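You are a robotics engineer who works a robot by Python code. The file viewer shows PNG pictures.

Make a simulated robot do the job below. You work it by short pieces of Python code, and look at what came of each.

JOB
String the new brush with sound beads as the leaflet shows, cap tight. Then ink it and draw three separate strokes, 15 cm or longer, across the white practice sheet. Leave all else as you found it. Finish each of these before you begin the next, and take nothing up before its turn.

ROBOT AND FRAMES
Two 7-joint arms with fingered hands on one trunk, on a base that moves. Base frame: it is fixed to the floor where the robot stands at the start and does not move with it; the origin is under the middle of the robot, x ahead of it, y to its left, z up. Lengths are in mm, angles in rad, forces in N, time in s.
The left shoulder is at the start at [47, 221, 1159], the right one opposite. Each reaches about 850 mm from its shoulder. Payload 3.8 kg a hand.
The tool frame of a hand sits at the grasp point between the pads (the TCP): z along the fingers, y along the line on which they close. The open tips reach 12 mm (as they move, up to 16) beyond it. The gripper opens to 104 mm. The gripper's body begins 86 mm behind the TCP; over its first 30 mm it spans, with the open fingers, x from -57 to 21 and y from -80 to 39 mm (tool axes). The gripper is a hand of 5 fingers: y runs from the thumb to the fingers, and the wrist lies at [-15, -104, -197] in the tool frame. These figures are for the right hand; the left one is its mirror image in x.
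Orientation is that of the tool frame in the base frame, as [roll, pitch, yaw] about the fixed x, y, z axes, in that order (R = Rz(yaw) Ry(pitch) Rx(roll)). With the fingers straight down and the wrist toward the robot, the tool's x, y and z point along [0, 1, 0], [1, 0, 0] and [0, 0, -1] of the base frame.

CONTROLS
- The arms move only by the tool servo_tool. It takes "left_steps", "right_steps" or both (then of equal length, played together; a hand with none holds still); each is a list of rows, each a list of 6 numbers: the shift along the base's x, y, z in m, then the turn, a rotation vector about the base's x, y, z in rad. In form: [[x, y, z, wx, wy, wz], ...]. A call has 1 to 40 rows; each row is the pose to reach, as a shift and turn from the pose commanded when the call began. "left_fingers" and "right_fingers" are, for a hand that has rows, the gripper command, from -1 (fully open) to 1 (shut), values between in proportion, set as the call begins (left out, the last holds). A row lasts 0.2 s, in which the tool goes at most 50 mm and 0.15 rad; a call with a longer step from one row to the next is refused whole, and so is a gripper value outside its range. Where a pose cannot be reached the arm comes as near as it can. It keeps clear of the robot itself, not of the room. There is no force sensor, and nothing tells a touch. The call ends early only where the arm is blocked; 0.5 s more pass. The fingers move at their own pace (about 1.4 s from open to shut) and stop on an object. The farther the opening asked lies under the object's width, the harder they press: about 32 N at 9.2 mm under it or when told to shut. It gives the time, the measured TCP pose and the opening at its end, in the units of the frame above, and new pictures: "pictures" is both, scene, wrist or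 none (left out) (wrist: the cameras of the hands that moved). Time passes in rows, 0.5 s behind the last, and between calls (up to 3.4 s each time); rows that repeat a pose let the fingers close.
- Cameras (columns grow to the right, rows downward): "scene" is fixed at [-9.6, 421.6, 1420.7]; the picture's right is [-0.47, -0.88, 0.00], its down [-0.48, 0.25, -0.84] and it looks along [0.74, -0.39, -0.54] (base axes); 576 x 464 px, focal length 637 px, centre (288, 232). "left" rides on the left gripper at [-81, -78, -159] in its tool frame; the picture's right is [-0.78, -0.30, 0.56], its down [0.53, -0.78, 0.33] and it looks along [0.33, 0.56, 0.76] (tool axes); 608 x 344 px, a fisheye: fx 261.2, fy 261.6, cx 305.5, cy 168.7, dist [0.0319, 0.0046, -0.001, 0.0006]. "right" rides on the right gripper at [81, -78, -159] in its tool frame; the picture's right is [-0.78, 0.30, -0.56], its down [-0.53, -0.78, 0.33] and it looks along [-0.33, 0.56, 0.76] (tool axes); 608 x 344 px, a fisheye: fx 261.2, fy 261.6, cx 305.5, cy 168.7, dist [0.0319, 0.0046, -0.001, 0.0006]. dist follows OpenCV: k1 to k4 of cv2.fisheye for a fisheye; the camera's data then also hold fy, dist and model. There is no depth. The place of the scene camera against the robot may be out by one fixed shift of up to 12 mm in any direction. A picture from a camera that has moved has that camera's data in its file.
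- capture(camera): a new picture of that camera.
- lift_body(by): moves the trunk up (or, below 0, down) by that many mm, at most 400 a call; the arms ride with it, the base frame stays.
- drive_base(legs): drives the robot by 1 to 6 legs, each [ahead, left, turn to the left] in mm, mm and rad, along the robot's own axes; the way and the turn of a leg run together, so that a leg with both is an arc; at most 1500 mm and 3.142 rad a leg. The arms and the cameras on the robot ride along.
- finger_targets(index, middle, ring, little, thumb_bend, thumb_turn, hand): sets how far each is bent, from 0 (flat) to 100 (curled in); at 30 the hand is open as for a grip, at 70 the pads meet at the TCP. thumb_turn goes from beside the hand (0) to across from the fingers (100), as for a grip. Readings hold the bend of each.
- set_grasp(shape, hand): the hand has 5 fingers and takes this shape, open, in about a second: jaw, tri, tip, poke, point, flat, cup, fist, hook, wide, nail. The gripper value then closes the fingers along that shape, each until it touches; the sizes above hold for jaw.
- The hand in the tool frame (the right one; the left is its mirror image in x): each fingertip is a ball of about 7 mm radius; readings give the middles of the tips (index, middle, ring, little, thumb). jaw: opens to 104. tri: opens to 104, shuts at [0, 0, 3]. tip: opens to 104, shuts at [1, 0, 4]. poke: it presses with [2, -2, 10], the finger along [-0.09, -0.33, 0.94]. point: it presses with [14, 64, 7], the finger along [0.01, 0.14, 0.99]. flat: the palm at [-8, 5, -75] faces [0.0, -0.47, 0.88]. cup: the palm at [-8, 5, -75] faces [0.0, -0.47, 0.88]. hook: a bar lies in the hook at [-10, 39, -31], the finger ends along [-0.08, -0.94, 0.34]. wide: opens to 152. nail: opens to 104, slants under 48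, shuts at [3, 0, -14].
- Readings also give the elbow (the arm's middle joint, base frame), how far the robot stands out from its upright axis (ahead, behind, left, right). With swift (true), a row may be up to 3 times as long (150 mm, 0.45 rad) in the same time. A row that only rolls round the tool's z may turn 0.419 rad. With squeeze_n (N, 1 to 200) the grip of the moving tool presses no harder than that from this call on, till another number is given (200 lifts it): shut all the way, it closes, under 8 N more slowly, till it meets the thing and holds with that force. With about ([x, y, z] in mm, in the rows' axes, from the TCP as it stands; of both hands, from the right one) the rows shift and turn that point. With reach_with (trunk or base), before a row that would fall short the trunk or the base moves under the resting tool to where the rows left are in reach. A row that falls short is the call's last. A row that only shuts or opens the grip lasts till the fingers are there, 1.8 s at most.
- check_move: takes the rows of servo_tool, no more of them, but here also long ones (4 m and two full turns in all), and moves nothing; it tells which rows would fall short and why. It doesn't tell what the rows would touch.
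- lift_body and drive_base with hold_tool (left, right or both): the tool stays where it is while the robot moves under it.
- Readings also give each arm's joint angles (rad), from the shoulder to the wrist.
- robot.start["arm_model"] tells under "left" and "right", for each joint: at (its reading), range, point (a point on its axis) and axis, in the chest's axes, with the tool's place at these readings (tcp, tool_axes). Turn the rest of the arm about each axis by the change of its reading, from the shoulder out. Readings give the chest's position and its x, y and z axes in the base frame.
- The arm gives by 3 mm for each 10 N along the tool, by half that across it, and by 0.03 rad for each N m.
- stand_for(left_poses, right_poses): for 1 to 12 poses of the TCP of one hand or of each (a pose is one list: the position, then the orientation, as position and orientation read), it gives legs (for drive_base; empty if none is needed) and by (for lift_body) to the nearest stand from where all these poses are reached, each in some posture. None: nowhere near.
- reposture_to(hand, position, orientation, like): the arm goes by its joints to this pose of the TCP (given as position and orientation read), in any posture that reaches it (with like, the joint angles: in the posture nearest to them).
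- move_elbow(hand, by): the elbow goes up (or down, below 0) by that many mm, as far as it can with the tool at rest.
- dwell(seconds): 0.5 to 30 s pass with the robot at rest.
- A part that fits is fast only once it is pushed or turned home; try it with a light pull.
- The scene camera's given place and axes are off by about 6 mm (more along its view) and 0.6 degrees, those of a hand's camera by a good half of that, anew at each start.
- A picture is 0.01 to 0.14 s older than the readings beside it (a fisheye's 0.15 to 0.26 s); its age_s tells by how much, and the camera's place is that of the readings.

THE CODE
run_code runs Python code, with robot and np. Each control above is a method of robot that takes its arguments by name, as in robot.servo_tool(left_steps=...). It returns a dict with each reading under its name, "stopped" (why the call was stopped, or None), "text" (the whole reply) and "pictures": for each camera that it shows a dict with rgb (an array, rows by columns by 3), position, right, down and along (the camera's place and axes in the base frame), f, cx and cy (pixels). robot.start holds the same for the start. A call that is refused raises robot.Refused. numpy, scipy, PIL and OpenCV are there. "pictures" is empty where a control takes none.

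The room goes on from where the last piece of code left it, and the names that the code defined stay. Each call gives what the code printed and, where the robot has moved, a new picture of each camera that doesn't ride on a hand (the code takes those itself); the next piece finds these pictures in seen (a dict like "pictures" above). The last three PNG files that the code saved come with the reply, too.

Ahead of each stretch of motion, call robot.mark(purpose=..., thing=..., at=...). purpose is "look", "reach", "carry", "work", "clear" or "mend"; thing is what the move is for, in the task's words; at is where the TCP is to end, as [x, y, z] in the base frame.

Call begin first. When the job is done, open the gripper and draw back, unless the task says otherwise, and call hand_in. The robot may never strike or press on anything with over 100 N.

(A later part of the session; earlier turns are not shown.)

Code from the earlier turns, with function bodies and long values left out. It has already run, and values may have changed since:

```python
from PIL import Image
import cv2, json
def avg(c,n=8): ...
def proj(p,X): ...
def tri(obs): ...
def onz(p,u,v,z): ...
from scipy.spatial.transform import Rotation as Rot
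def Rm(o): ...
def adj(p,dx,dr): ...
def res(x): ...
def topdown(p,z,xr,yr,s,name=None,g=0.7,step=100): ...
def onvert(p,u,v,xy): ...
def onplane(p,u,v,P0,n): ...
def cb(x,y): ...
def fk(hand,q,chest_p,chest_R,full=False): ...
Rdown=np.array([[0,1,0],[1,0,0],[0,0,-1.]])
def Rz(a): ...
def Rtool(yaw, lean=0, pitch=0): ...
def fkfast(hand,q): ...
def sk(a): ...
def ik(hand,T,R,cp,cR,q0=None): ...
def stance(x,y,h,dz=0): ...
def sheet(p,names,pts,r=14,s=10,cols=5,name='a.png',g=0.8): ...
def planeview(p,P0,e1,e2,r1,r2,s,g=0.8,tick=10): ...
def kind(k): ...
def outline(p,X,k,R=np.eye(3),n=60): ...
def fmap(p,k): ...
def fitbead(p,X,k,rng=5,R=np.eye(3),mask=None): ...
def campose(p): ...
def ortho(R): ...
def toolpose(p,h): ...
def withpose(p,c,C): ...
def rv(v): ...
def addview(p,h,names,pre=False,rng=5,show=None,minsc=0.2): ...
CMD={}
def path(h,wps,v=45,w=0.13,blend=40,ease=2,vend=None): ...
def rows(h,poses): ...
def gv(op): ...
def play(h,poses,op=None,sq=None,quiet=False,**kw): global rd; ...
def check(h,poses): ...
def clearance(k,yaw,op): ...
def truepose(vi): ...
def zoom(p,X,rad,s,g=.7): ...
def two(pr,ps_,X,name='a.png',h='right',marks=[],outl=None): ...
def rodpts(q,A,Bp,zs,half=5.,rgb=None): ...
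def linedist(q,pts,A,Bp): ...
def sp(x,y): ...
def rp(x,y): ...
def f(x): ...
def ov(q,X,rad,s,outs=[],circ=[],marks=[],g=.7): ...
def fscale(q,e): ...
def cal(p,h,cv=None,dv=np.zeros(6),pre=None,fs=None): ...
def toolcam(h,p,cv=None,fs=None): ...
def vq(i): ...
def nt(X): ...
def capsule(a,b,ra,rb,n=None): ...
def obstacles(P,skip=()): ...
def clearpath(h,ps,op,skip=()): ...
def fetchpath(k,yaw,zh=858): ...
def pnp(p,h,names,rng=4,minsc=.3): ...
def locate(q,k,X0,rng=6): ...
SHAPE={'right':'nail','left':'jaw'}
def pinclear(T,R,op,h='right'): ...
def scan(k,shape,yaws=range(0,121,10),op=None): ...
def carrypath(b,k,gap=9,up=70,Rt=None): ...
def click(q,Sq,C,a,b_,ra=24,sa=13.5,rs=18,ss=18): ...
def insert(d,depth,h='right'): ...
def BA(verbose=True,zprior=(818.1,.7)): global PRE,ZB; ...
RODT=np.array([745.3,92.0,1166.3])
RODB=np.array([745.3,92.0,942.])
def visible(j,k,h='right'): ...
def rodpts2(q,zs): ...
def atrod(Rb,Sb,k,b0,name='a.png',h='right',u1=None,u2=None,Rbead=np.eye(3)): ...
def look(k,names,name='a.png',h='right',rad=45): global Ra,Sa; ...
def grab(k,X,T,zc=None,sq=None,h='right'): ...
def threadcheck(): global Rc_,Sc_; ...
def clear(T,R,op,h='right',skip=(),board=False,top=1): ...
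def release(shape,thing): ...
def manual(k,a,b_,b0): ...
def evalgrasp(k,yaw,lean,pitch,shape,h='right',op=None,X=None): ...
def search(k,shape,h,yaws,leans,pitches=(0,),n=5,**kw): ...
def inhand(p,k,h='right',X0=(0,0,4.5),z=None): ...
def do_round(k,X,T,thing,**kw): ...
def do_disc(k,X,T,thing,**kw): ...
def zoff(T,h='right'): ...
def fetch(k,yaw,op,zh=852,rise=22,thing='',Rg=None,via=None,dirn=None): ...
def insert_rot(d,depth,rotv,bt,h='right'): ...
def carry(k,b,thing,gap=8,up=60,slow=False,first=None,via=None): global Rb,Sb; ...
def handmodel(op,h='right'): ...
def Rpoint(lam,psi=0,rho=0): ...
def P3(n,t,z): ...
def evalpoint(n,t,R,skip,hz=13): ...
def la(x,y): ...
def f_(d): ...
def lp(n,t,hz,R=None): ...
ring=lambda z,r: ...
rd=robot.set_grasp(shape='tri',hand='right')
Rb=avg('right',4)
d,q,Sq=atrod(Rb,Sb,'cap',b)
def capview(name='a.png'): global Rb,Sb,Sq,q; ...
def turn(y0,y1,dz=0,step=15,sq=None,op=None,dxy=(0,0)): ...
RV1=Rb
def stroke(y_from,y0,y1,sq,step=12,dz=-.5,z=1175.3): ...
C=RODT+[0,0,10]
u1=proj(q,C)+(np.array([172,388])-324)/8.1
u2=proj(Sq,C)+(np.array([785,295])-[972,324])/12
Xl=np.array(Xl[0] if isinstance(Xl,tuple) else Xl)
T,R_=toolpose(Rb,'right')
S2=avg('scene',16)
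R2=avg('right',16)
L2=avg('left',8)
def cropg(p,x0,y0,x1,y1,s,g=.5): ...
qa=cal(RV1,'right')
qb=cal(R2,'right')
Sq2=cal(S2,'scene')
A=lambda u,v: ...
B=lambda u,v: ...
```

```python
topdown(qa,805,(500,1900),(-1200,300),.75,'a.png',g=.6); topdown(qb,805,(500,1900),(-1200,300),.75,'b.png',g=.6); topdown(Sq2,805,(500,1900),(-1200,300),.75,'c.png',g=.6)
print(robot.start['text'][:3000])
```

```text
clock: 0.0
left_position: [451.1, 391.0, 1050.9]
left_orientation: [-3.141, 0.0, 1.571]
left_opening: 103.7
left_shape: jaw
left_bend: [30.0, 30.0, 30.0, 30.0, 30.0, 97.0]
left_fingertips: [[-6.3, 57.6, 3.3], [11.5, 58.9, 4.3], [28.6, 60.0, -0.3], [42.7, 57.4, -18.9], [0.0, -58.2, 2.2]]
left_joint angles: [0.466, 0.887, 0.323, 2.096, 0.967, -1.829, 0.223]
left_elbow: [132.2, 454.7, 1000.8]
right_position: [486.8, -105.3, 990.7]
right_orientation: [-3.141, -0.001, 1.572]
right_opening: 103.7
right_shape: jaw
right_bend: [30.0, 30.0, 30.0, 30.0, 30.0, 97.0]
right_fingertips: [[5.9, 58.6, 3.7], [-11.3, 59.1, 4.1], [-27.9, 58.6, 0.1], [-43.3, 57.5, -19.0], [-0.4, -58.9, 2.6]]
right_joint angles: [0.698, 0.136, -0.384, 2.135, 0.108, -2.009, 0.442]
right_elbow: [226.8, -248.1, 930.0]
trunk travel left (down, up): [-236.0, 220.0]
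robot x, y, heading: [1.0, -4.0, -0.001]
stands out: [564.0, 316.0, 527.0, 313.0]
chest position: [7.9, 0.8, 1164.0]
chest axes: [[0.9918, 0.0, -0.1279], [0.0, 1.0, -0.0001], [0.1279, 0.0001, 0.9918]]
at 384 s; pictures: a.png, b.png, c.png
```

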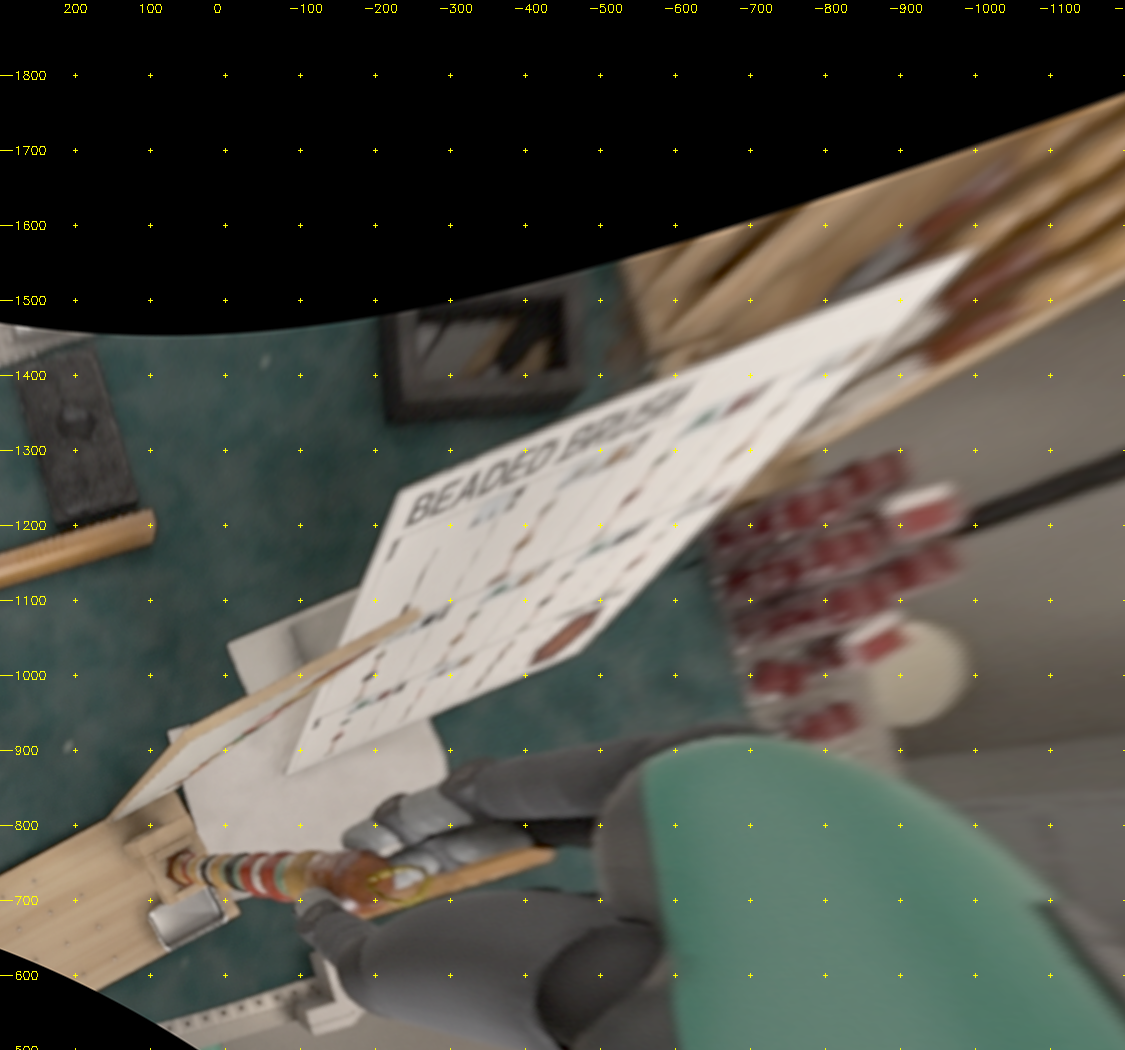

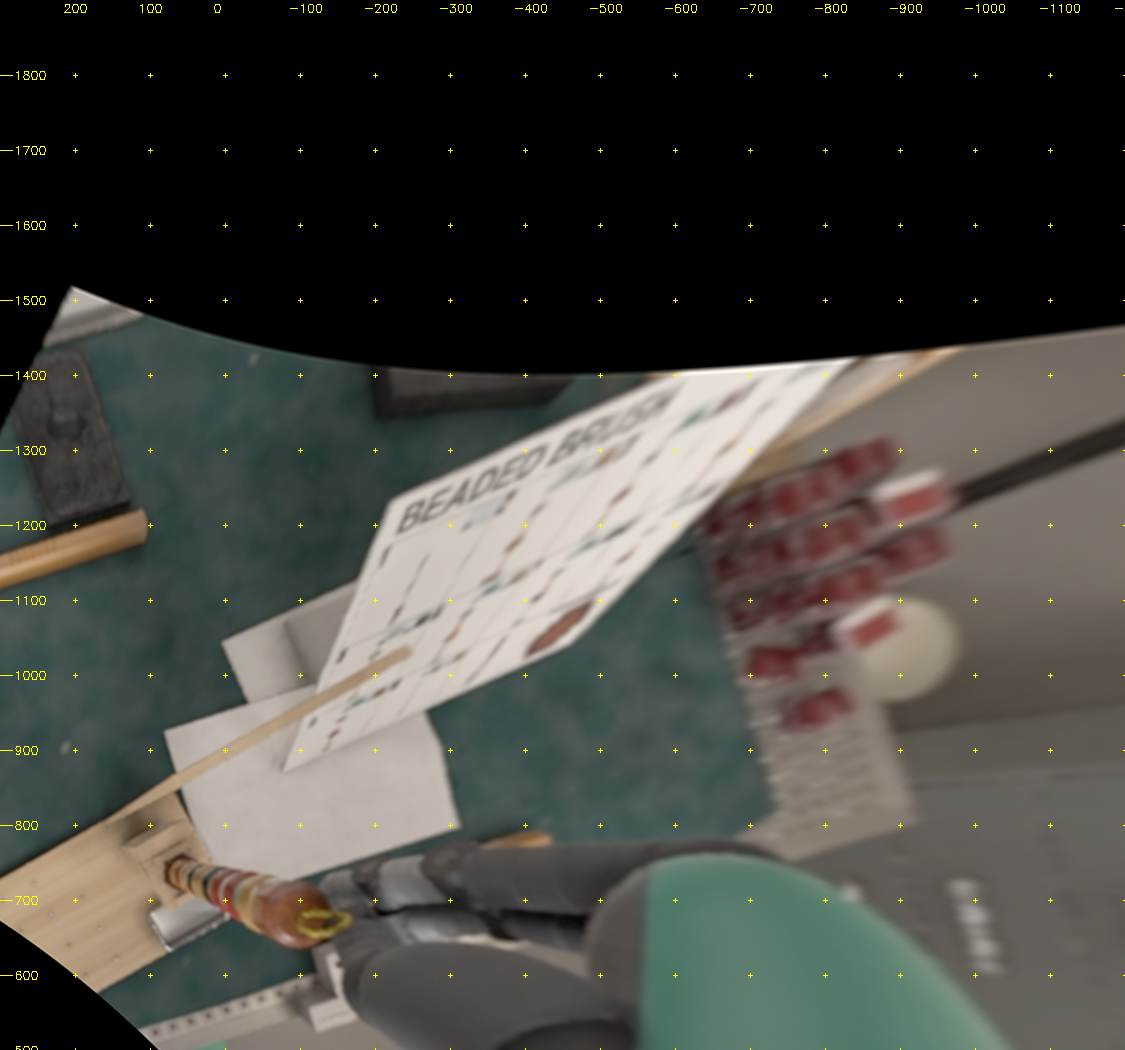

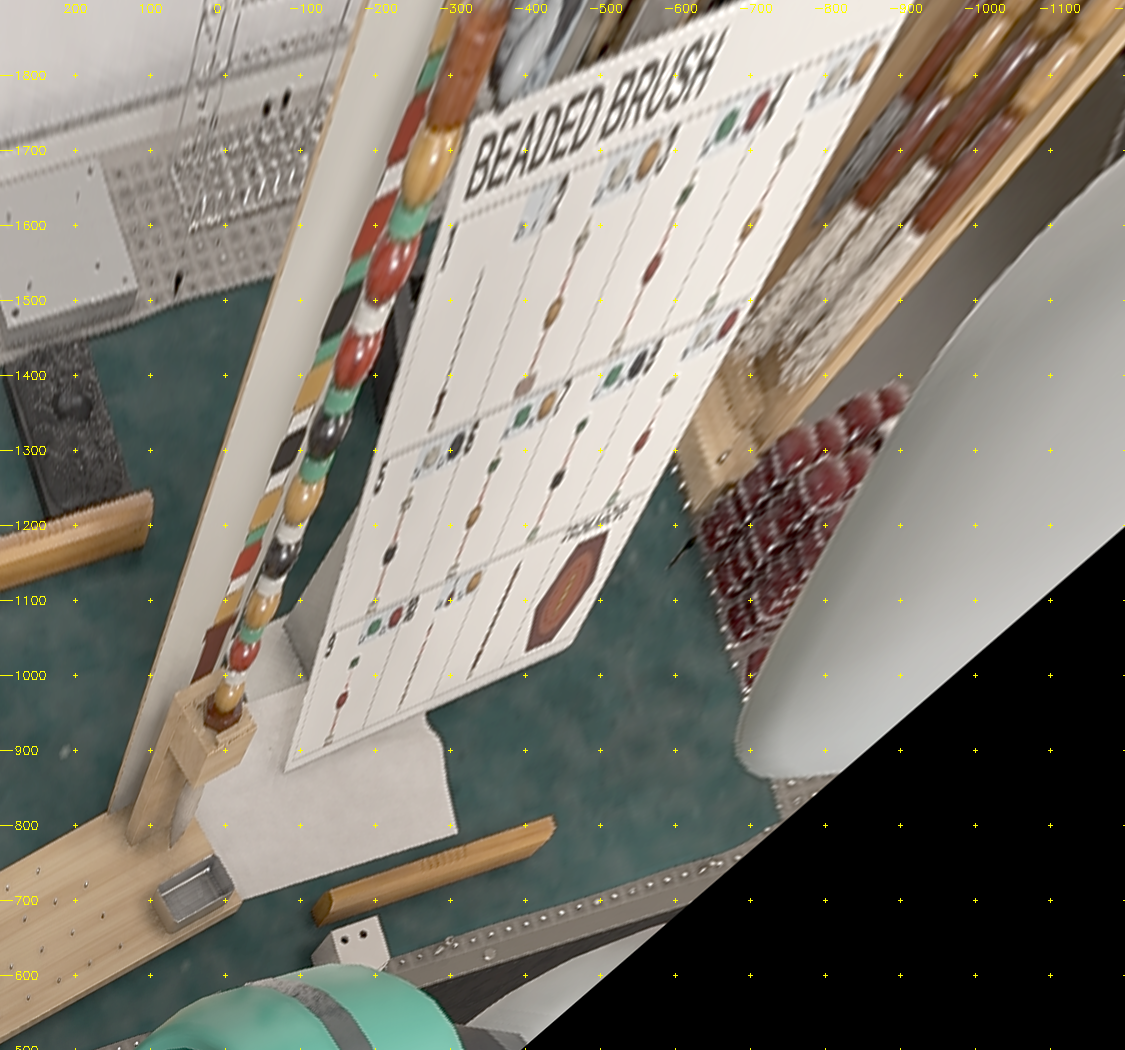

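```python
th=np.radians(16.3); nT=np.array([np.cos(th),np.sin(th)]); tT=np.array([-nT[1],nT[0]])
def dl(X): X=np.asarray(X,float); return np.r_[X[:2]@nT-487,X[:2]@tT,X[2:]]
def PT(dp,lt,z): return np.r_[(dp+487)*nT+lt*tT,z]
def rpy(R): return [float(a) for a in Rot.from_matrix(R).as_euler('xyz')]
def endof(legs,p=None):
    x,y,h=p if p is not None else rd['robot x, y, heading']
    for a,l,t in legs:
        if abs(t)<1e-6: dx,dy=a,l
        else: dx=(a*np.sin(t)-l*(1-np.cos(t)))/t; dy=(a*(1-np.cos(t))+l*np.sin(t))/t
        x+=dx*np.cos(h)-dy*np.sin(h); y+=dx*np.sin(h)+dy*np.cos(h); h+=t
    return x,y,h
Rh=Rz(th)@Rot.from_rotvec([0,np.radians(-55),0]).as_matrix()@Rdown; print(Rh[:,2])
for dp in(400,500,600,700,760,850,950):
    try:
        r=robot.stand_for(right_poses=[[*map(float,PT(dp,-680,1170)),*rpy(Rh)]])
        lg=r.get('legs'); e=endof(lg) if lg is not None else None
        print(dp,r['text'].replace('\n',' | ')[:200], None if e is None else (dl(e[:2]).round(),round(np.degrees(e[2]),1)))
    except Exception as ex: print(dp,ex)
```

```text
[ 0.79  0.23 -0.57]
400 legs: [[150.0, -150.0, 0.0]] | by: 0.0 (array([-197., -159.]), np.float64(15.8))
500 legs: [[150.0, -225.0, 0.0]] | by: 0.0 (array([-198., -234.]), np.float64(15.8))
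600 legs: [[150.0, -375.0, 0.0], [0.0, 0.0, 0.262]] | by: 0.0 (array([-200., -384.]), np.float64(30.8))
700 legs: [[150.0, -525.0, 0.0], [0.0, 0.0, 1.571]] | by: 100.0 (array([-201., -534.]), np.float64(105.8))
760 legs: [[150.0, -675.0, 0.0], [0.0, 0.0, 1.571]] | by: 0.0 (array([-202., -684.]), np.float64(105.8))
850 legs: None | by: None None
950 legs: None | by: None None
at 384 s; pictures: scene
```

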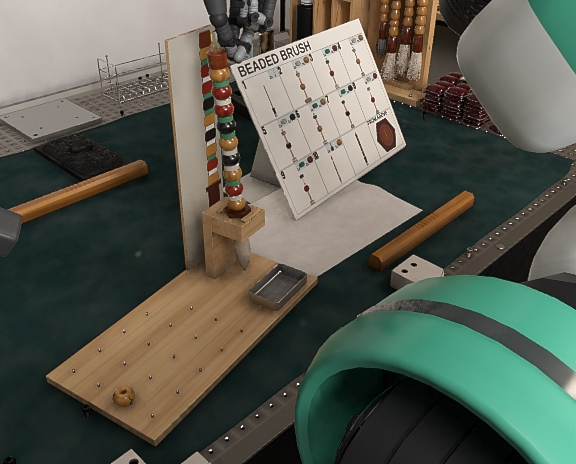

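```python
T0,R=CMD['right']; AX=T0.copy()
ps=[(T0-R@np.array([x,y,0.]),R) for x,y in[(1.5,-2),(5,-6.5),(9,-12),(13,-16.5),(20,-18),(28,-17),(32,-16),(32,-16)]]
print(clear(ps[-1][0],R,10,top=3))
robot.mark(purpose='mend',thing='brush',at=[*map(float,ps[-1][0])])
play('right',ps)
capview('b.png'); Image.fromarray(ov(Sq,RODB,27,12)).save('c.png')
```

```text
[(14.5, 'stack', 'thumb'), (21.4, 'rod', 'thumb'), (93.5, 'strip', 'index')]
t=385.7 rows=8 pos=[ 728.4   61.7 1174.7] err=[ 2.08 -0.83  0.9 ] rot=[-1.24 -3.03  2.4 ] open=0.0 tips=[7.7, 3.1, 3.8],[0.4, 7.2, -2.0] stopped=None
at 386 s; pictures: scene, b.png, c.png
```

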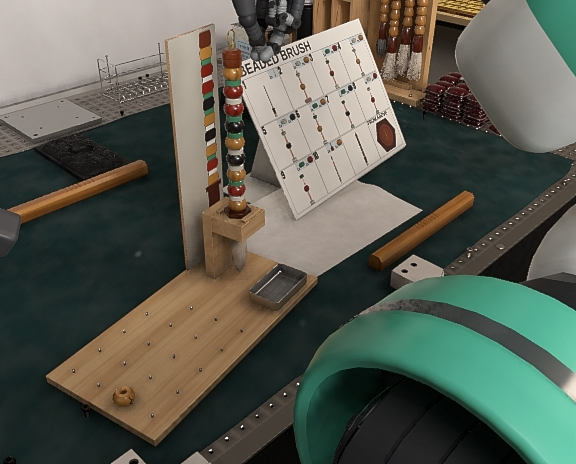

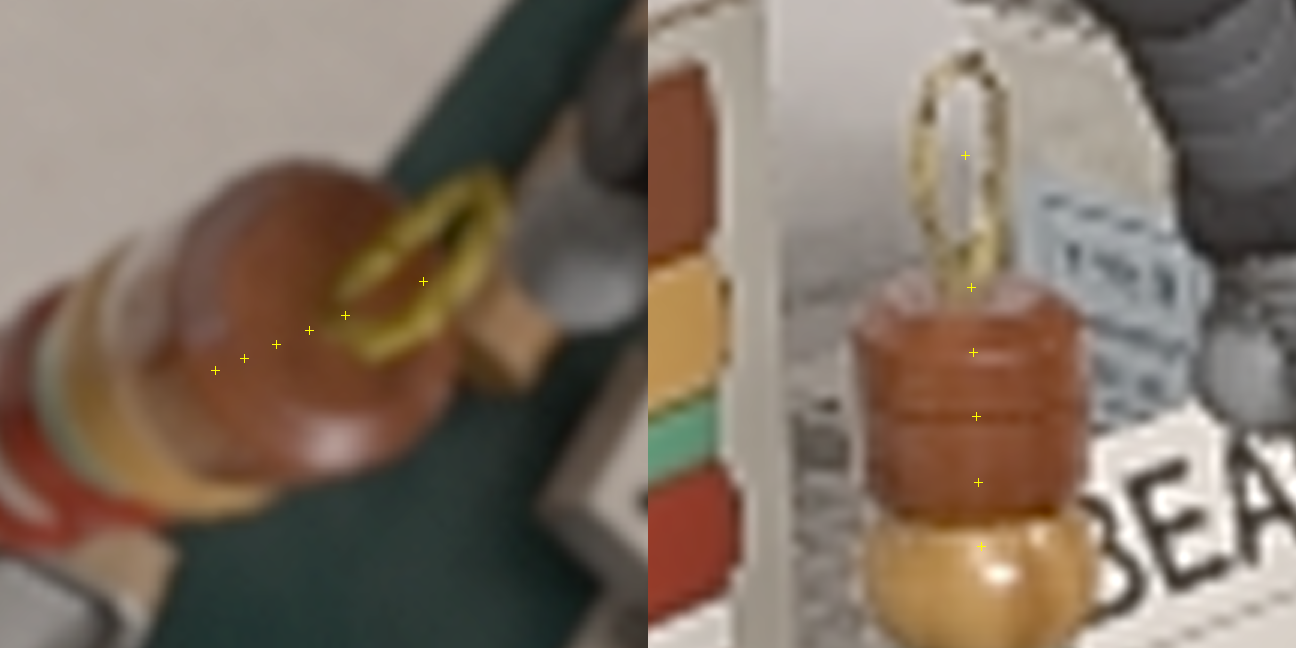

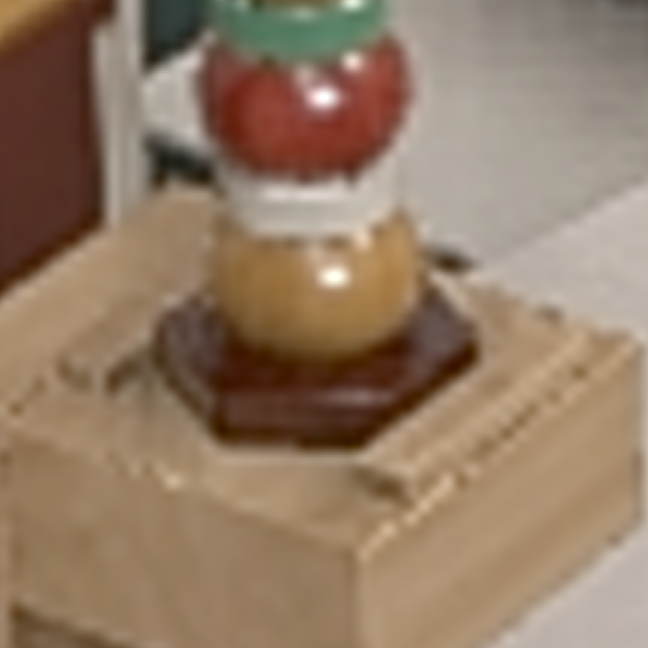

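```python
Sref=avg('scene',10)
AX=np.array([745.9,92.9,1173.8])
seq=[(-57,32,-15),(-50,32,-12),(-42,32,-8),(-34,31,-4),(-26,28,-1),(-18,22,0),(-10,15,0),(-2,9,0),(6,4,0),(13,1,0),(18,0,0),(20,0,0)]
ps=[(AX-Rtool(y)@np.array([a,c,0.]),Rtool(y)) for y,a,c in seq]
robot.mark(purpose='reach',thing='cap',at=[*map(float,AX)])
play('right',ps,op=46)
robot.mark(purpose='work',thing='cap',at=[*map(float,AX)])
r=play('right',[tuple(CMD['right'])],op=0,sq=30); print(r['right_fingertips'])
capview('a.png')
r=turn(20,-12,dz=-.5,step=5); print(r['right_fingertips'])
capview('b.png'); Image.fromarray(ov(Sq,RODB,27,12)).save('c.png')
```

```text
t=388.5 rows=12 pos=[ 745.6   92.1 1172.4] err=[-0.3 -0.8 -1.4] rot=[-2.68 -1.41  3.14] open=45.8 tips=[7.6, 30.2, 3.5],[-0.4, -31.1, 3.7] stopped=None
t=390.0 rows=1 pos=[ 746.    91.9 1172.3] err=[ 0.1 -1.  -1.5] rot=[-3.96 -0.81 -0.86] open=18.5 tips=[9.1, 16.5, 3.9],[-0.3, -17.4, 2.6] stopped=None
[[9.1, 16.5, 3.9], [-8.9, 16.3, 4.5], [-25.3, -6.1, -56.4], [-36.0, -8.0, -62.2], [-0.3, -17.4, 2.6]]
t=392.4 rows=10 pos=[ 747.3   91.7 1172.4] err=[ 1.4 -1.2 -0.9] rot=[-0.12 -0.58  4.64] open=13.3 tips=[9.2, 15.9, 4.4],[-5.0, -15.3, 3.0] stopped=None
[[9.2, 15.9, 4.4], [-5.0, 15.9, 4.0], [-25.6, -3.8, -65.5], [-36.6, -7.2, -70.5], [-5.0, -15.3, 3.0]]
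at 392 s; pictures: scene, a.png, b.png, c.png
```

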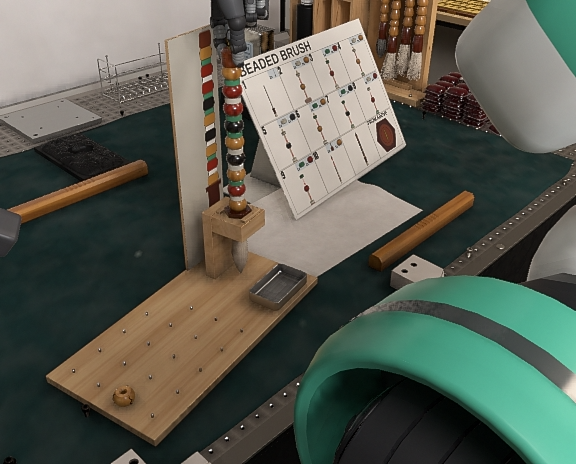

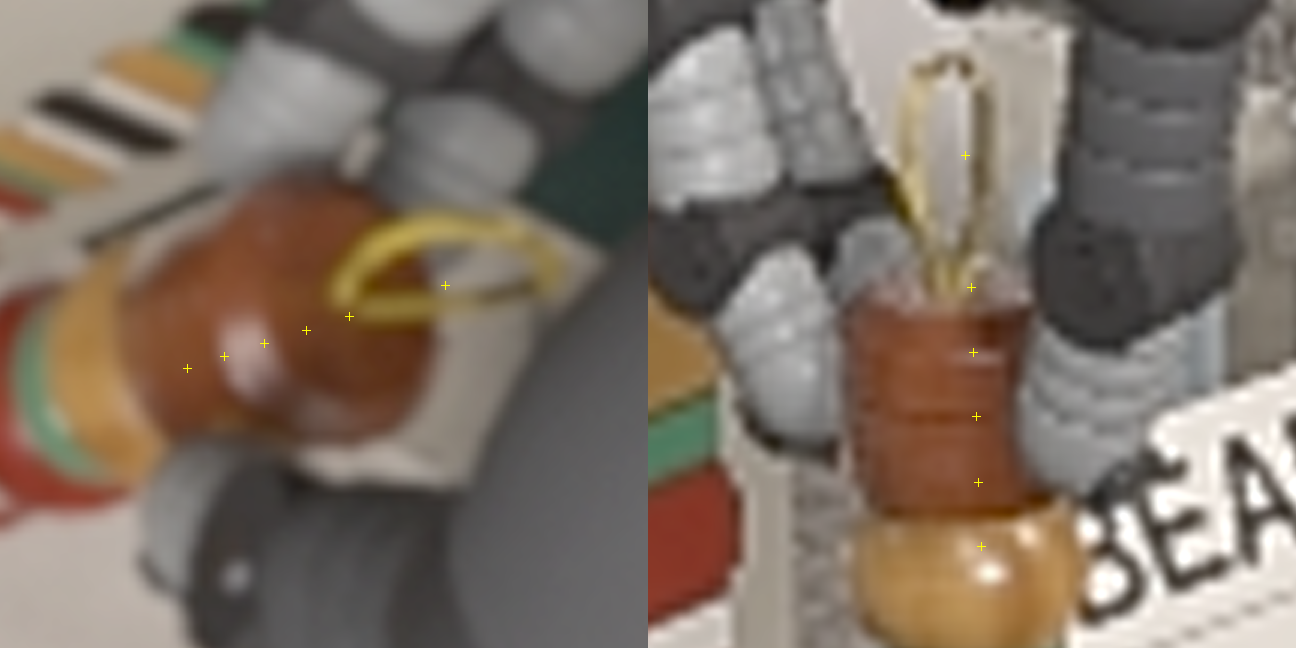

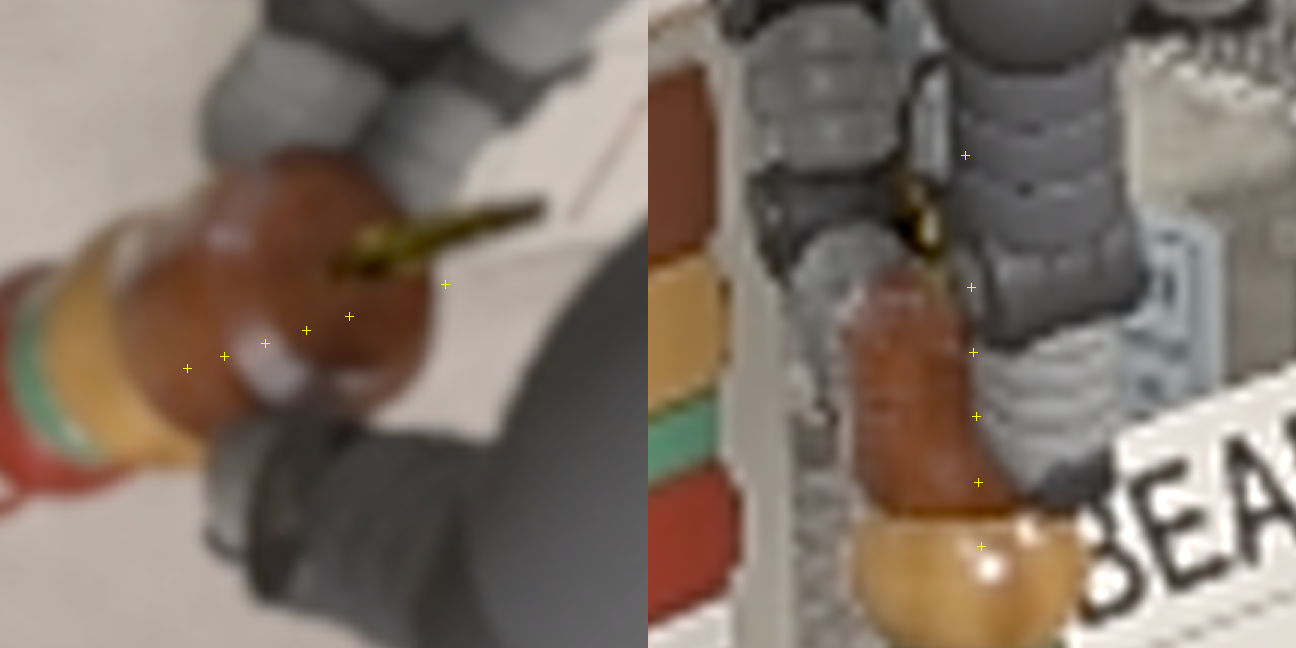

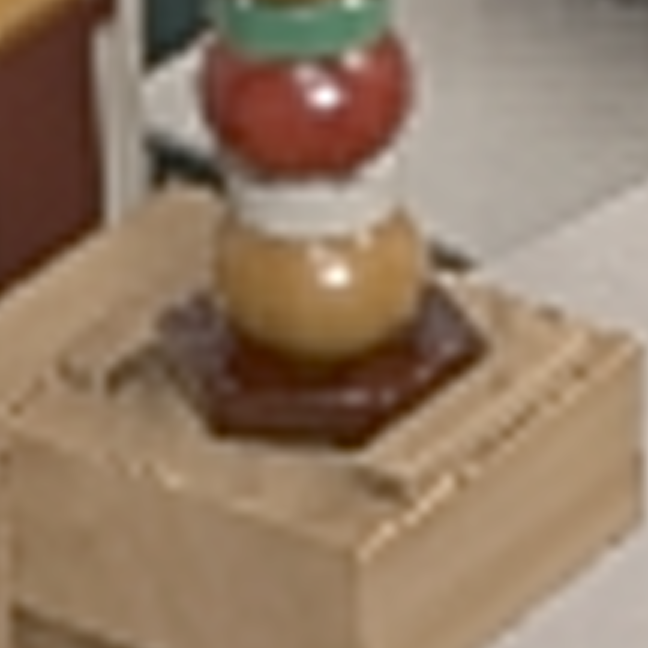

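```python
def loopaz(p,name=None):
    q=cal(p,'right'); im=p['rgb'].astype(float); 
    # yellow wire score
    r_,g_,b_=im[...,0],im[...,1],im[...,2]; sc=np.clip((g_-b_)/(g_+b_+20)-.12,0,1)*(g_>.78*r_); sc=cv2.GaussianBlur(sc.astype(np.float32),(0,0),.6)
    a=np.array([(1.5,14),(4,18),(6,22),(7,26),(7,29),(5.5,32),(3,34),(0,34.3)]); a=np.vstack([a,a[::-1]*[-1,1]])
    s_=np.linspace(0,len(a)-1,60); a=np.stack([np.interp(s_,range(len(a)),a[:,j]) for j in(0,1)],1)
    best=(-1,)
    from scipy.ndimage import map_coordinates
    for az in np.arange(-90,-20,1.):
        e=np.array([np.cos(np.radians(az)),np.sin(np.radians(az)),0]); uv=proj(q,RODT+a[:,:1]*e+a[:,1:]*[0,0,1.])
        D=np.mgrid[-9:9.1:.5,-9:9.1:.5].reshape(2,-1).T; U=uv[None]+D[:,None]
        v=map_coordinates(sc,[U[...,1],U[...,0]],order=1).mean(1); i=v.argmax()
        if v[i]>best[0]: best=(v[i],az,D[i])
    return best
Rp=avg('right',6); print(loopaz(Rp))
r=turn(-12,-24,dz=0,step=4); print(r['right_fingertips'])
capview('b.png'); Image.fromarray(ov(Sq,RODB,27,12)).save('c.png'); print(loopaz(avg('right',6)))
```

```text
(np.float32(0.023813307), np.float64(-62.0), array([-6.5, -6. ]))
t=394.1 rows=6 pos=[ 749.    90.9 1174.4] err=[ 3.1 -2.   1.1] rot=[-1.97 -1.95 -6.92] open=0.2 tips=[9.4, 8.6, 4.6],[2.2, 2.2, 1.3] stopped=None
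[[9.4, 8.6, 4.6], [-9.4, 0.5, 2.8], [-25.0, -6.7, -55.1], [-35.5, -8.2, -62.3], [2.2, 2.2, 1.3]]
(np.float32(0.057101905), np.float64(-90.0), array([-9., -9.]))
at 395 s; pictures: scene, b.png, c.png
```

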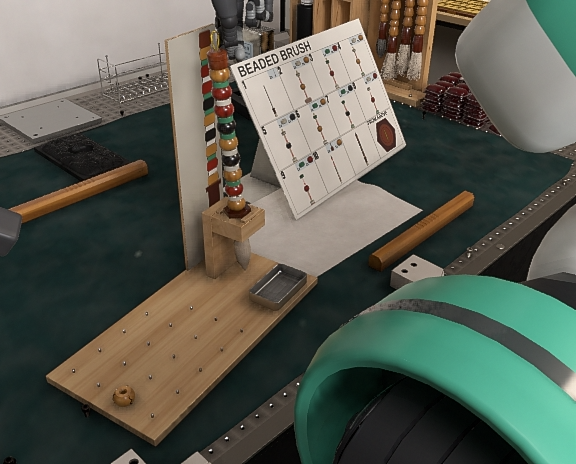

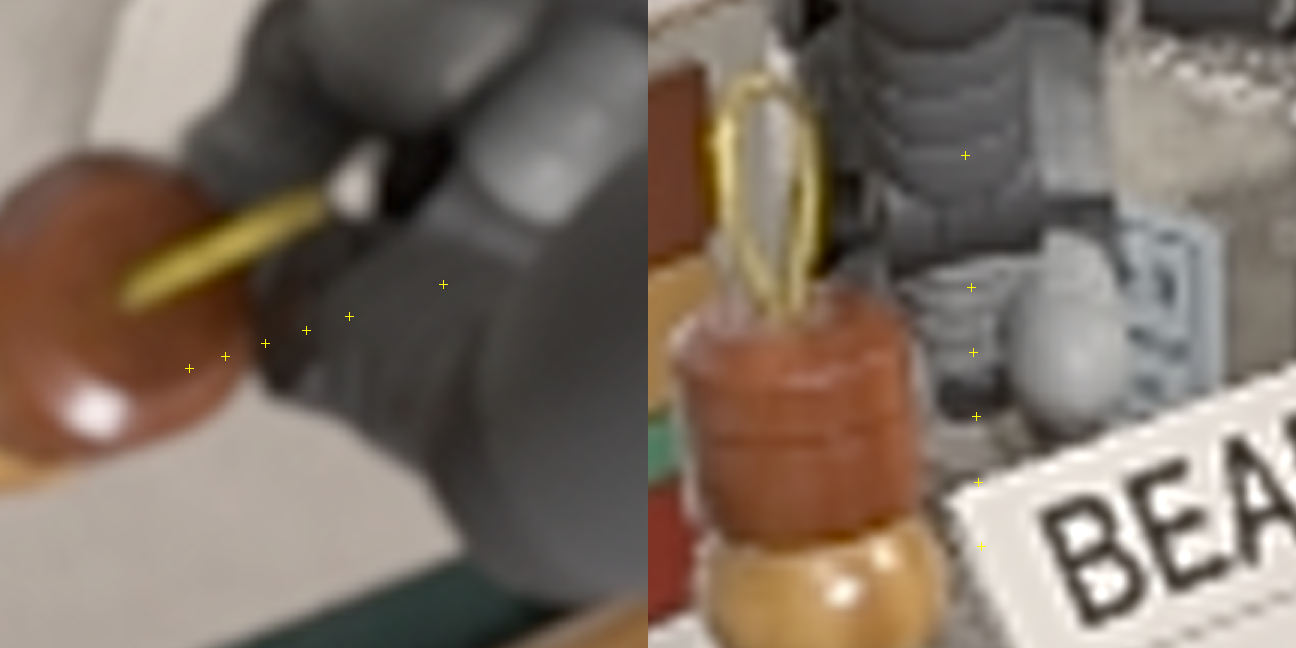

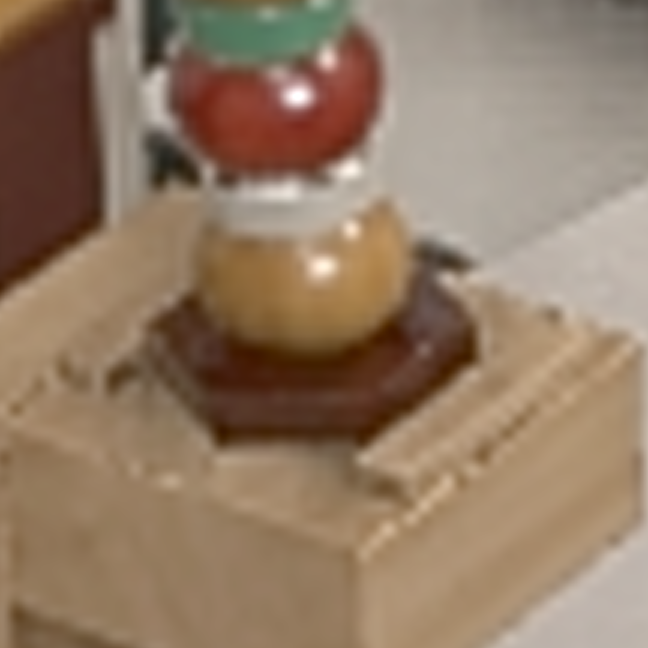

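```python
T0,R0_=CMD['right']; u_=R0_[:,0]; AX=np.array([745.9,92.9,1169.3]); SHAPE['right']='tip'
Rs=Rtool(-15,-88); Hs=AX-Rs@np.array([0,0,3.4+42])
ps=[(T0-u_*a,R0_) for a in(2,7,13,19,25)]
sv=CMD['right']; CMD['right']=list(ps[-1])
ps+=path('right',[(T0-u_*44,Rtool(-22,-25)),(Hs,Rs)],blend=20,ease=1); CMD['right']=sv
print(len(ps),clearpath('right',ps,4)); print(clear(Hs,Rs,104,top=3))
more=[(AX-Rtool(y,-88)@np.array([0,0,3.4]),Rtool(y,-88)) for y in(-15,-25,-35,-45,-55,-65)]
print([clear(a,b_,24) for a,b_ in more]); print(check('right',ps+more))
```

```text
18 [(-0.9, 'rod', 'thumb'), (-0.7, 'rod', 'thumb'), (1.7, 'rod', 'thumb'), (4.1, 'stack', 'thumb'), (6.5, 'stack', 'thumb'), (9.9, 'stack', 'thumb'), (12.3, 'stack', 'index'), (16.5, 'stack', 'index'), (20.8, 'stack', 'index'), (23.7, 'stack', 'index'), (23.6, 'stack', 'index'), (23.5, 'stack', 'index'), (23.4, 'stack', 'index'), (23.4, 'stack', 'index'), (23.5, 'stack', 'index'), (23.6, 'stack', 'index'), (23.8, 'stack', 'index'), (23.9, 'stack', 'thumb')]
[(52.5, 'stack', 'thumb'), (53.5, 'strip', 'index'), (61.4, 'rod', 'thumb')]
[(4.6, 'stack', 'thumb'), (4.7, 'stack', 'thumb'), (4.7, 'stack', 'index'), (4.6, 'stack', 'index'), (4.5, 'stack', 'index'), (4.5, 'stack', 'index')]
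every row is in reach
right fingertips at the last pose, as now bent (base frame): [[751.0, 87.0, 1179.0], [740.0, 96.0, 1160.0], [685.0, 70.0, 1147.0], [678.0, 69.0, 1137.0], [747.0, 84.0, 1171.0]]
at 395 s; pictures: scene
```

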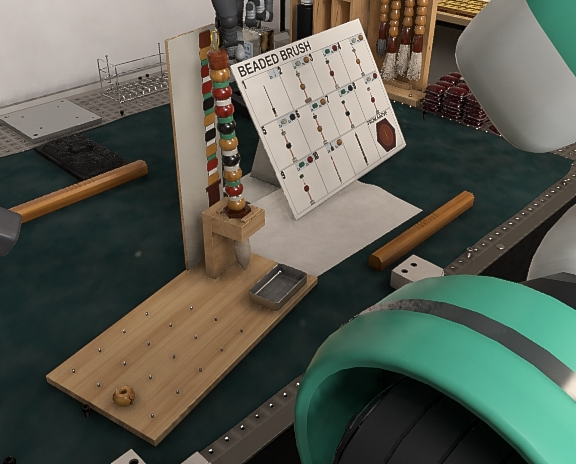

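```python
robot.mark(purpose='mend',thing='cap',at=[*map(float,Hs)])
play('right',ps)
rd=robot.set_grasp(shape='tip',hand='right')
Rb=avg('right',8); Sb=avg('scene',12); q=cal(Rb,'right'); Sq=cal(Sb,'scene'); Sr=cal(Sref,'scene')
Image.fromarray(np.vstack([np.hstack([ov(Sr,RODT+[0,0,14],22,14.5),ov(Sq,RODT+[0,0,14],22,14.5)]),np.hstack([ov(Sr,RODB,22,14.5),ov(Sq,RODB,22,14.5)])])).save('a.png')
Image.fromarray(cropg(Rb,0,0,608,344,2,.8)).save('b.png')
Xc=np.r_[RODT[:2],1168.5]; X1,s1=locate(Sq,'cap',Xc,3); X2,s2=locate(q,'cap',Xc,4); print(X1,s1,X2,s2)
Image.fromarray(np.hstack([ov(q,Xc+[0,0,8],45,7.2,[(Xc,'cap')]),ov(Sq,Xc+[0,0,8],27,12,[(Xc,'cap')])])).save('c.png')
```

```text
t=399.3 rows=18 pos=[ 736.2   47.6 1170.7] err=[ 2.04 -1.47 -0.18] rot=[-2.12 -0.67  0.43] open=0.2 tips=[9.0, 3.2, 2.8],[-0.6, 9.0, -2.0] stopped=None
[1735.97 -320.14  827.47] 0.29143239632802204 [1216.68  752.83  827.47] 0.05379947024659432
at 400 s; pictures: scene, a.png, b.png, c.png
```

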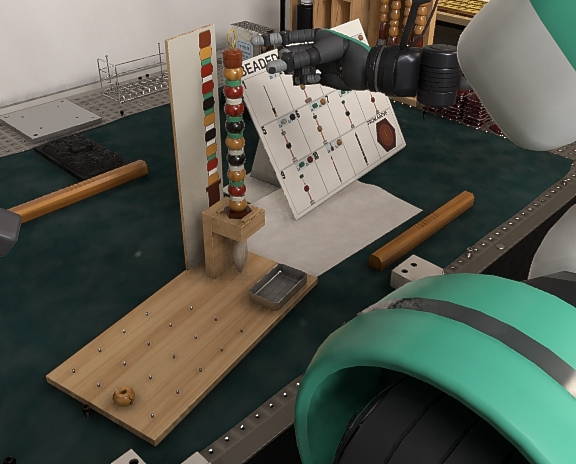

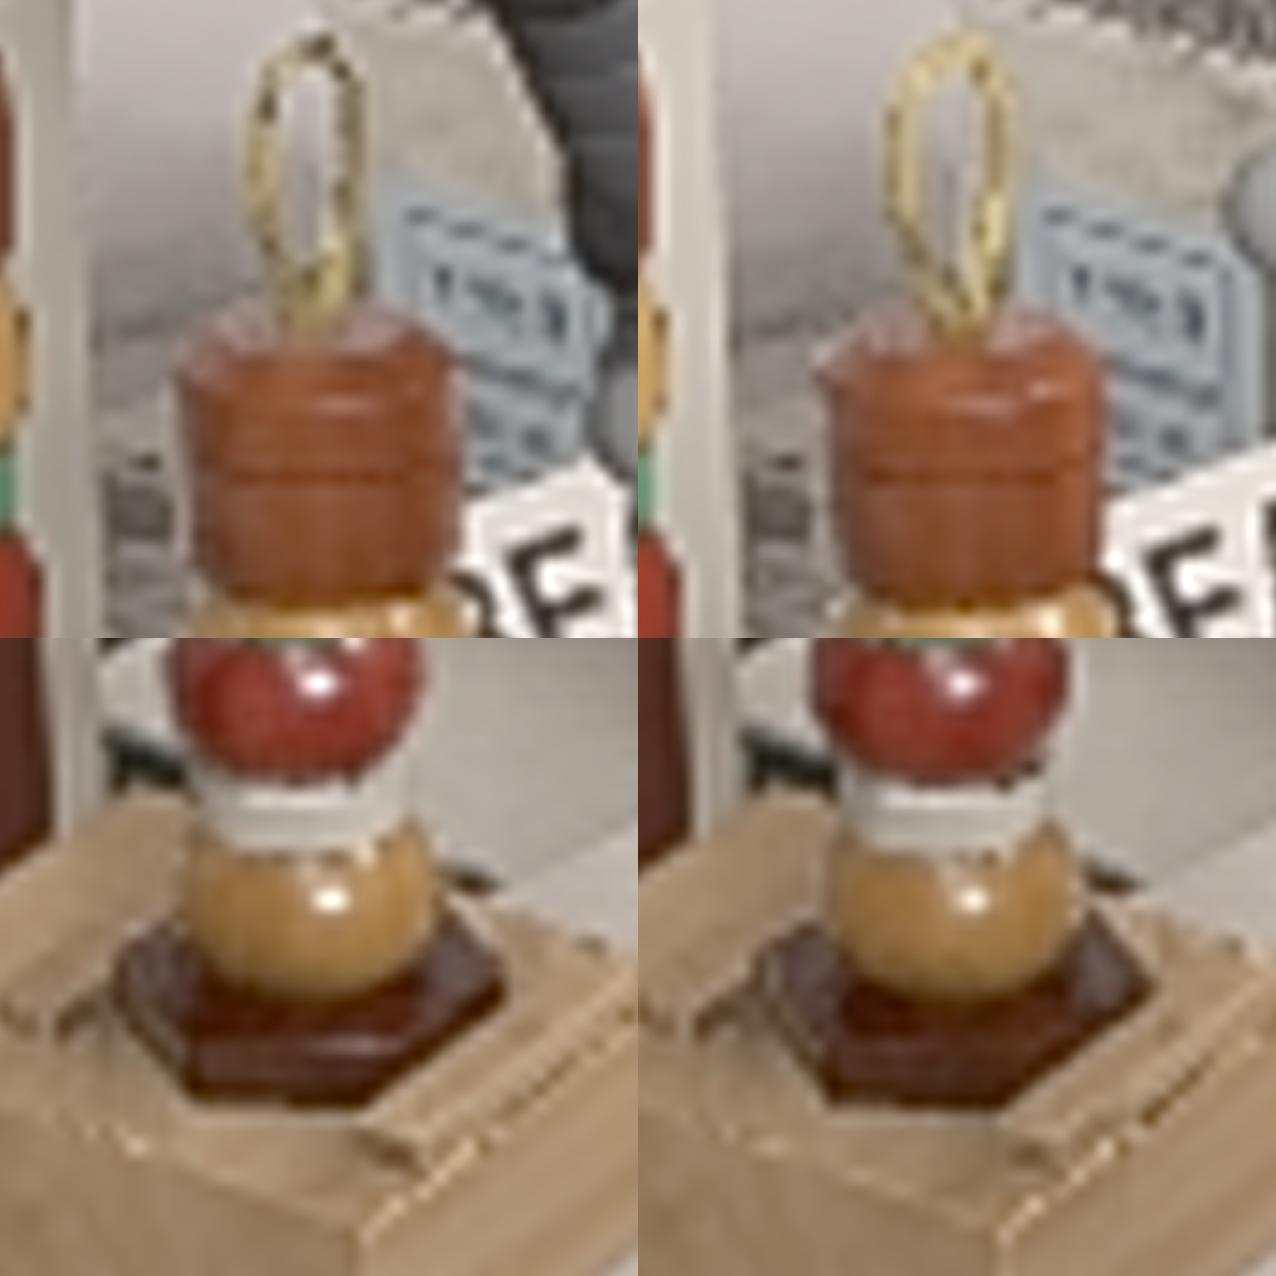

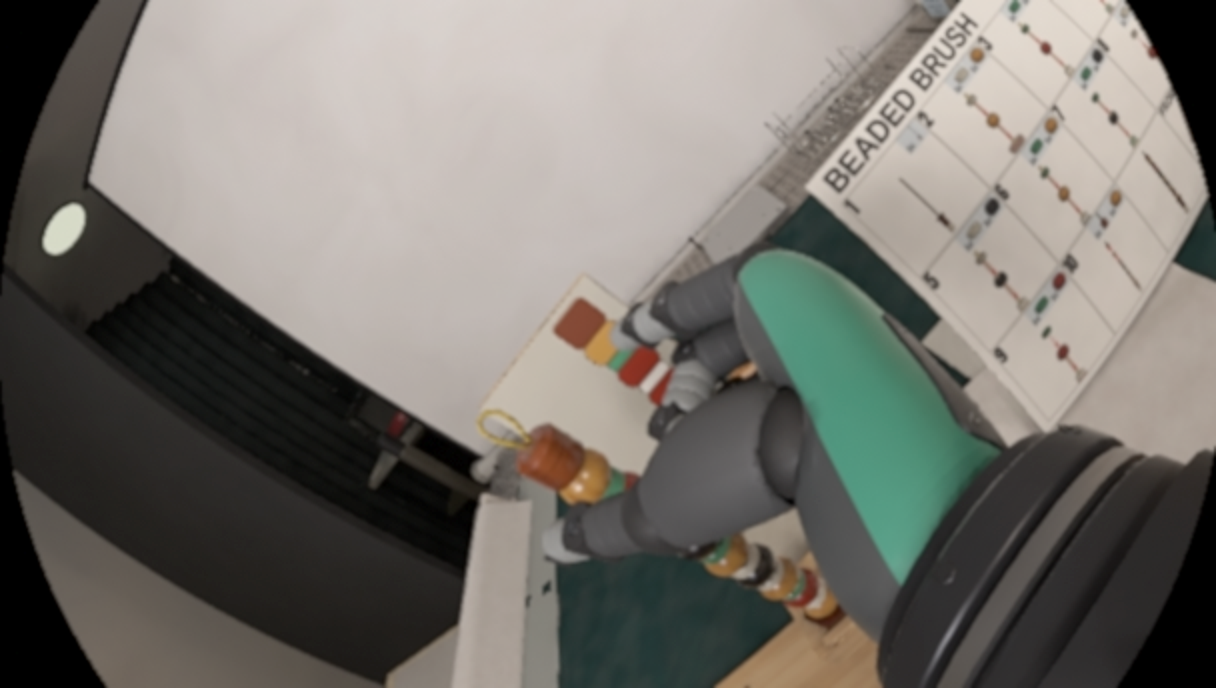

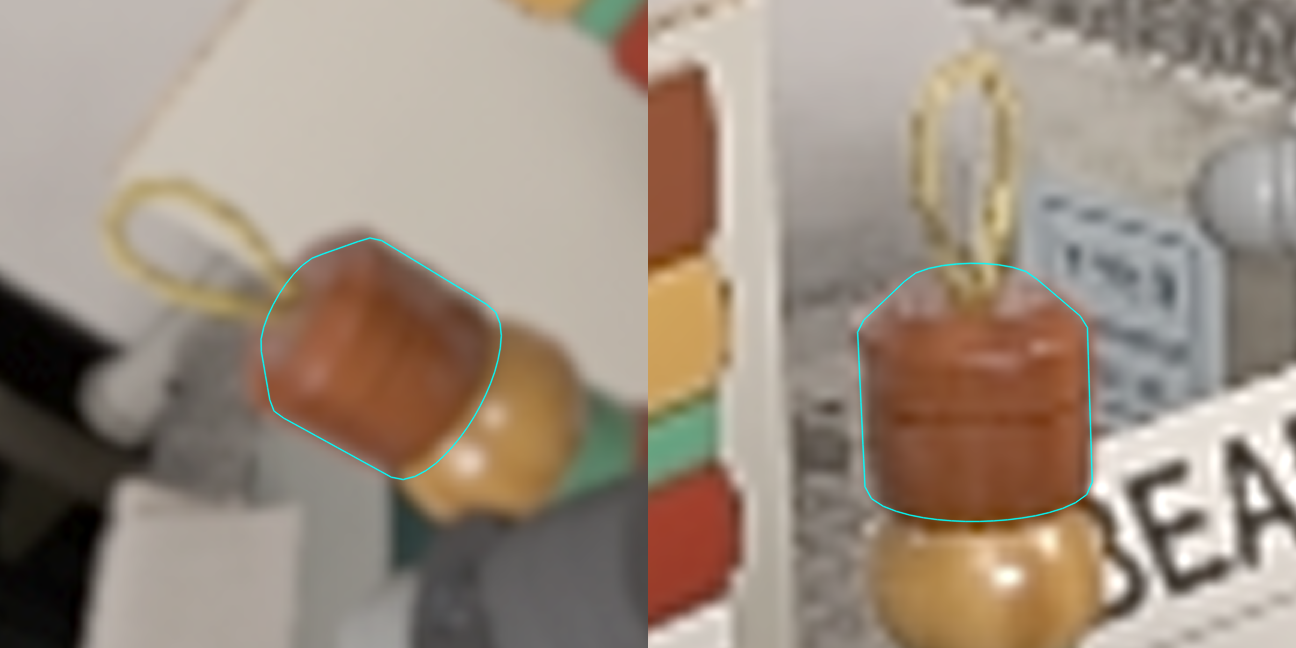

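```python
Sref2=Sb
u1,s1=fitbead(q,Xc,'cap',3); u2,s2=fitbead(Sq,Xc,'cap',2); Xt,e=tri([(q,*u1),(Sq,*u2)]); T,R_=toolpose(Rb,'right'); off=T-CMD['right'][0]
print(Xt,e,s1,s2,off)
assert np.linalg.norm(Xt-Xc)<3
AXc=np.r_[Xt[:2],1169.5]-off
def side(y,back=0): R=Rtool(y,-88); return (AXc-R@np.array([0,0,3.0+back]),R)
robot.mark(purpose='reach',thing='cap',at=[*map(float,side(-15)[0])])
play('right',[side(-15,b_) for b_ in(37,27,16,7,2,0,0)],op=42)
robot.mark(purpose='work',thing='cap',at=[*map(float,side(-45)[0])])
r=play('right',[side(-15)],op=0,sq=32); print(r['right_fingertips'])
capview('a.png')
```

```text
[ 744.35   91.9  1168.92] [array([1.1, 1. ]), array([-0.4, -1. ])] 0.49603202267108326 0.5981935963203612 [ 1.   -0.15  0.94]
t=402.1 rows=7 pos=[ 743.8   86.5 1169.8] err=[ 1.23 -2.66  1.13] rot=[-2.12 -0.67  0.43] open=40.9 tips=[-0.6, 28.0, 3.8],[0.2, -29.0, 2.5] stopped=None
t=403.9 rows=1 pos=[ 744.    86.8 1169.9] err=[ 1.43 -2.36  1.23] rot=[-2.12 -0.67  0.43] open=17.9 tips=[0.6, 17.4, 4.3],[-0.3, -16.4, 2.4] stopped=None
[[0.6, 17.4, 4.3], [-9.2, -4.3, -52.5], [-24.9, -6.7, -59.1], [-35.4, -7.1, -66.3], [-0.3, -16.4, 2.4]]
at 404 s; pictures: scene, a.png
```

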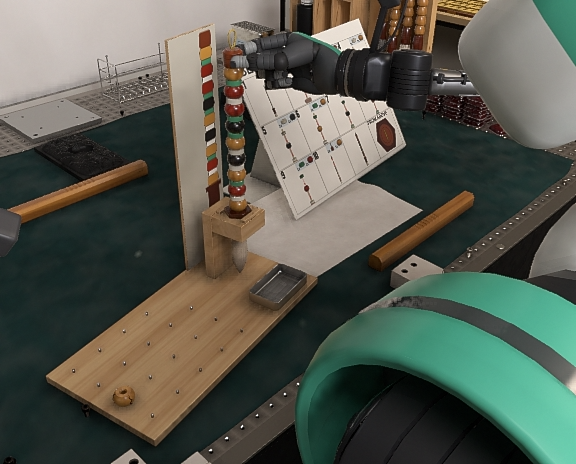

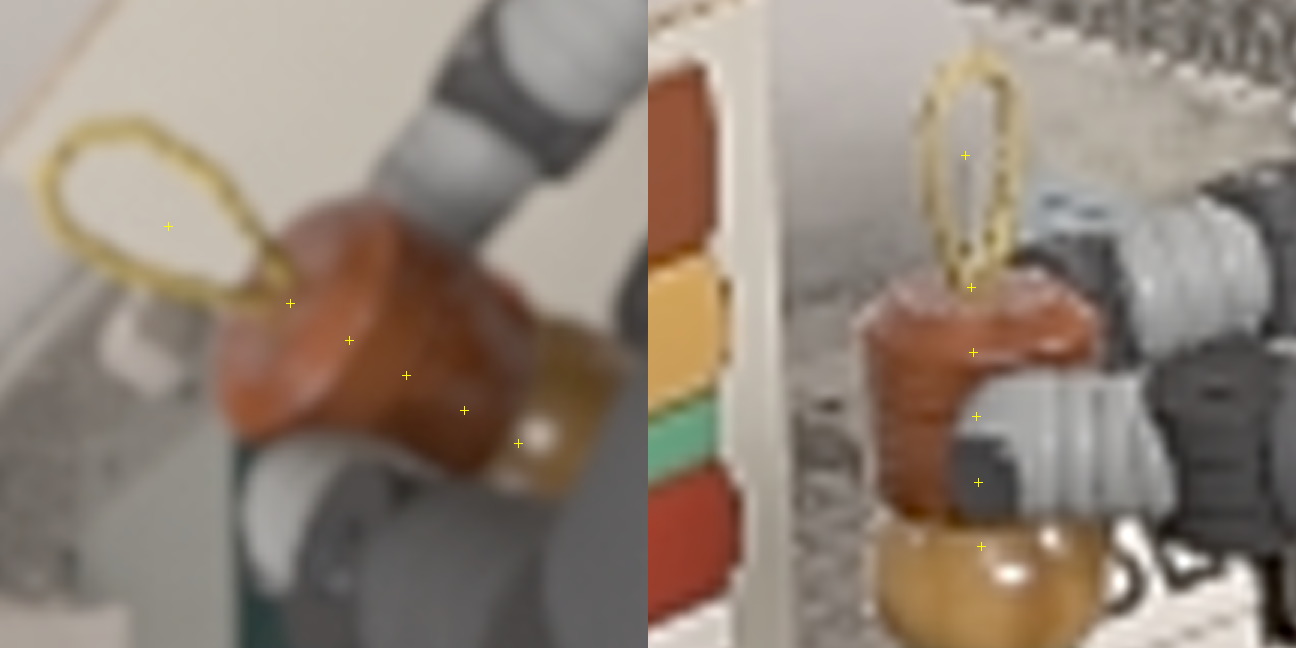

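```python
r=play('right',[side(y) for y in(-17,-21,-26,-31,-35,-38,-39,-39)]); print(r['right_fingertips'])
capview('a.png'); Sb=avg('scene',12); Sq=cal(Sb,'scene'); Sr=cal(Sref2,'scene')
Image.fromarray(np.vstack([np.hstack([ov(Sr,RODT+[0,0,14],22,14.5),ov(Sq,RODT+[0,0,14],22,14.5)]),np.hstack([ov(Sr,RODB,22,14.5),ov(Sq,RODB,22,14.5)])])).save('b.png')
```

```text
t=406.0 rows=8 pos=[ 743.2   86.8 1170.3] err=[ 1.74 -2.93  1.63] rot=[ 2.83  1.51 -3.58] open=0.0 tips=[2.0, 7.1, 5.1],[-0.1, -4.9, 3.2] stopped=None
[[2.0, 7.1, 5.1], [-9.4, -3.7, -46.6], [-24.7, -7.3, -54.1], [-36.7, -8.6, -61.9], [-0.1, -4.9, 3.2]]
at 406 s; pictures: scene, a.png, b.png
```

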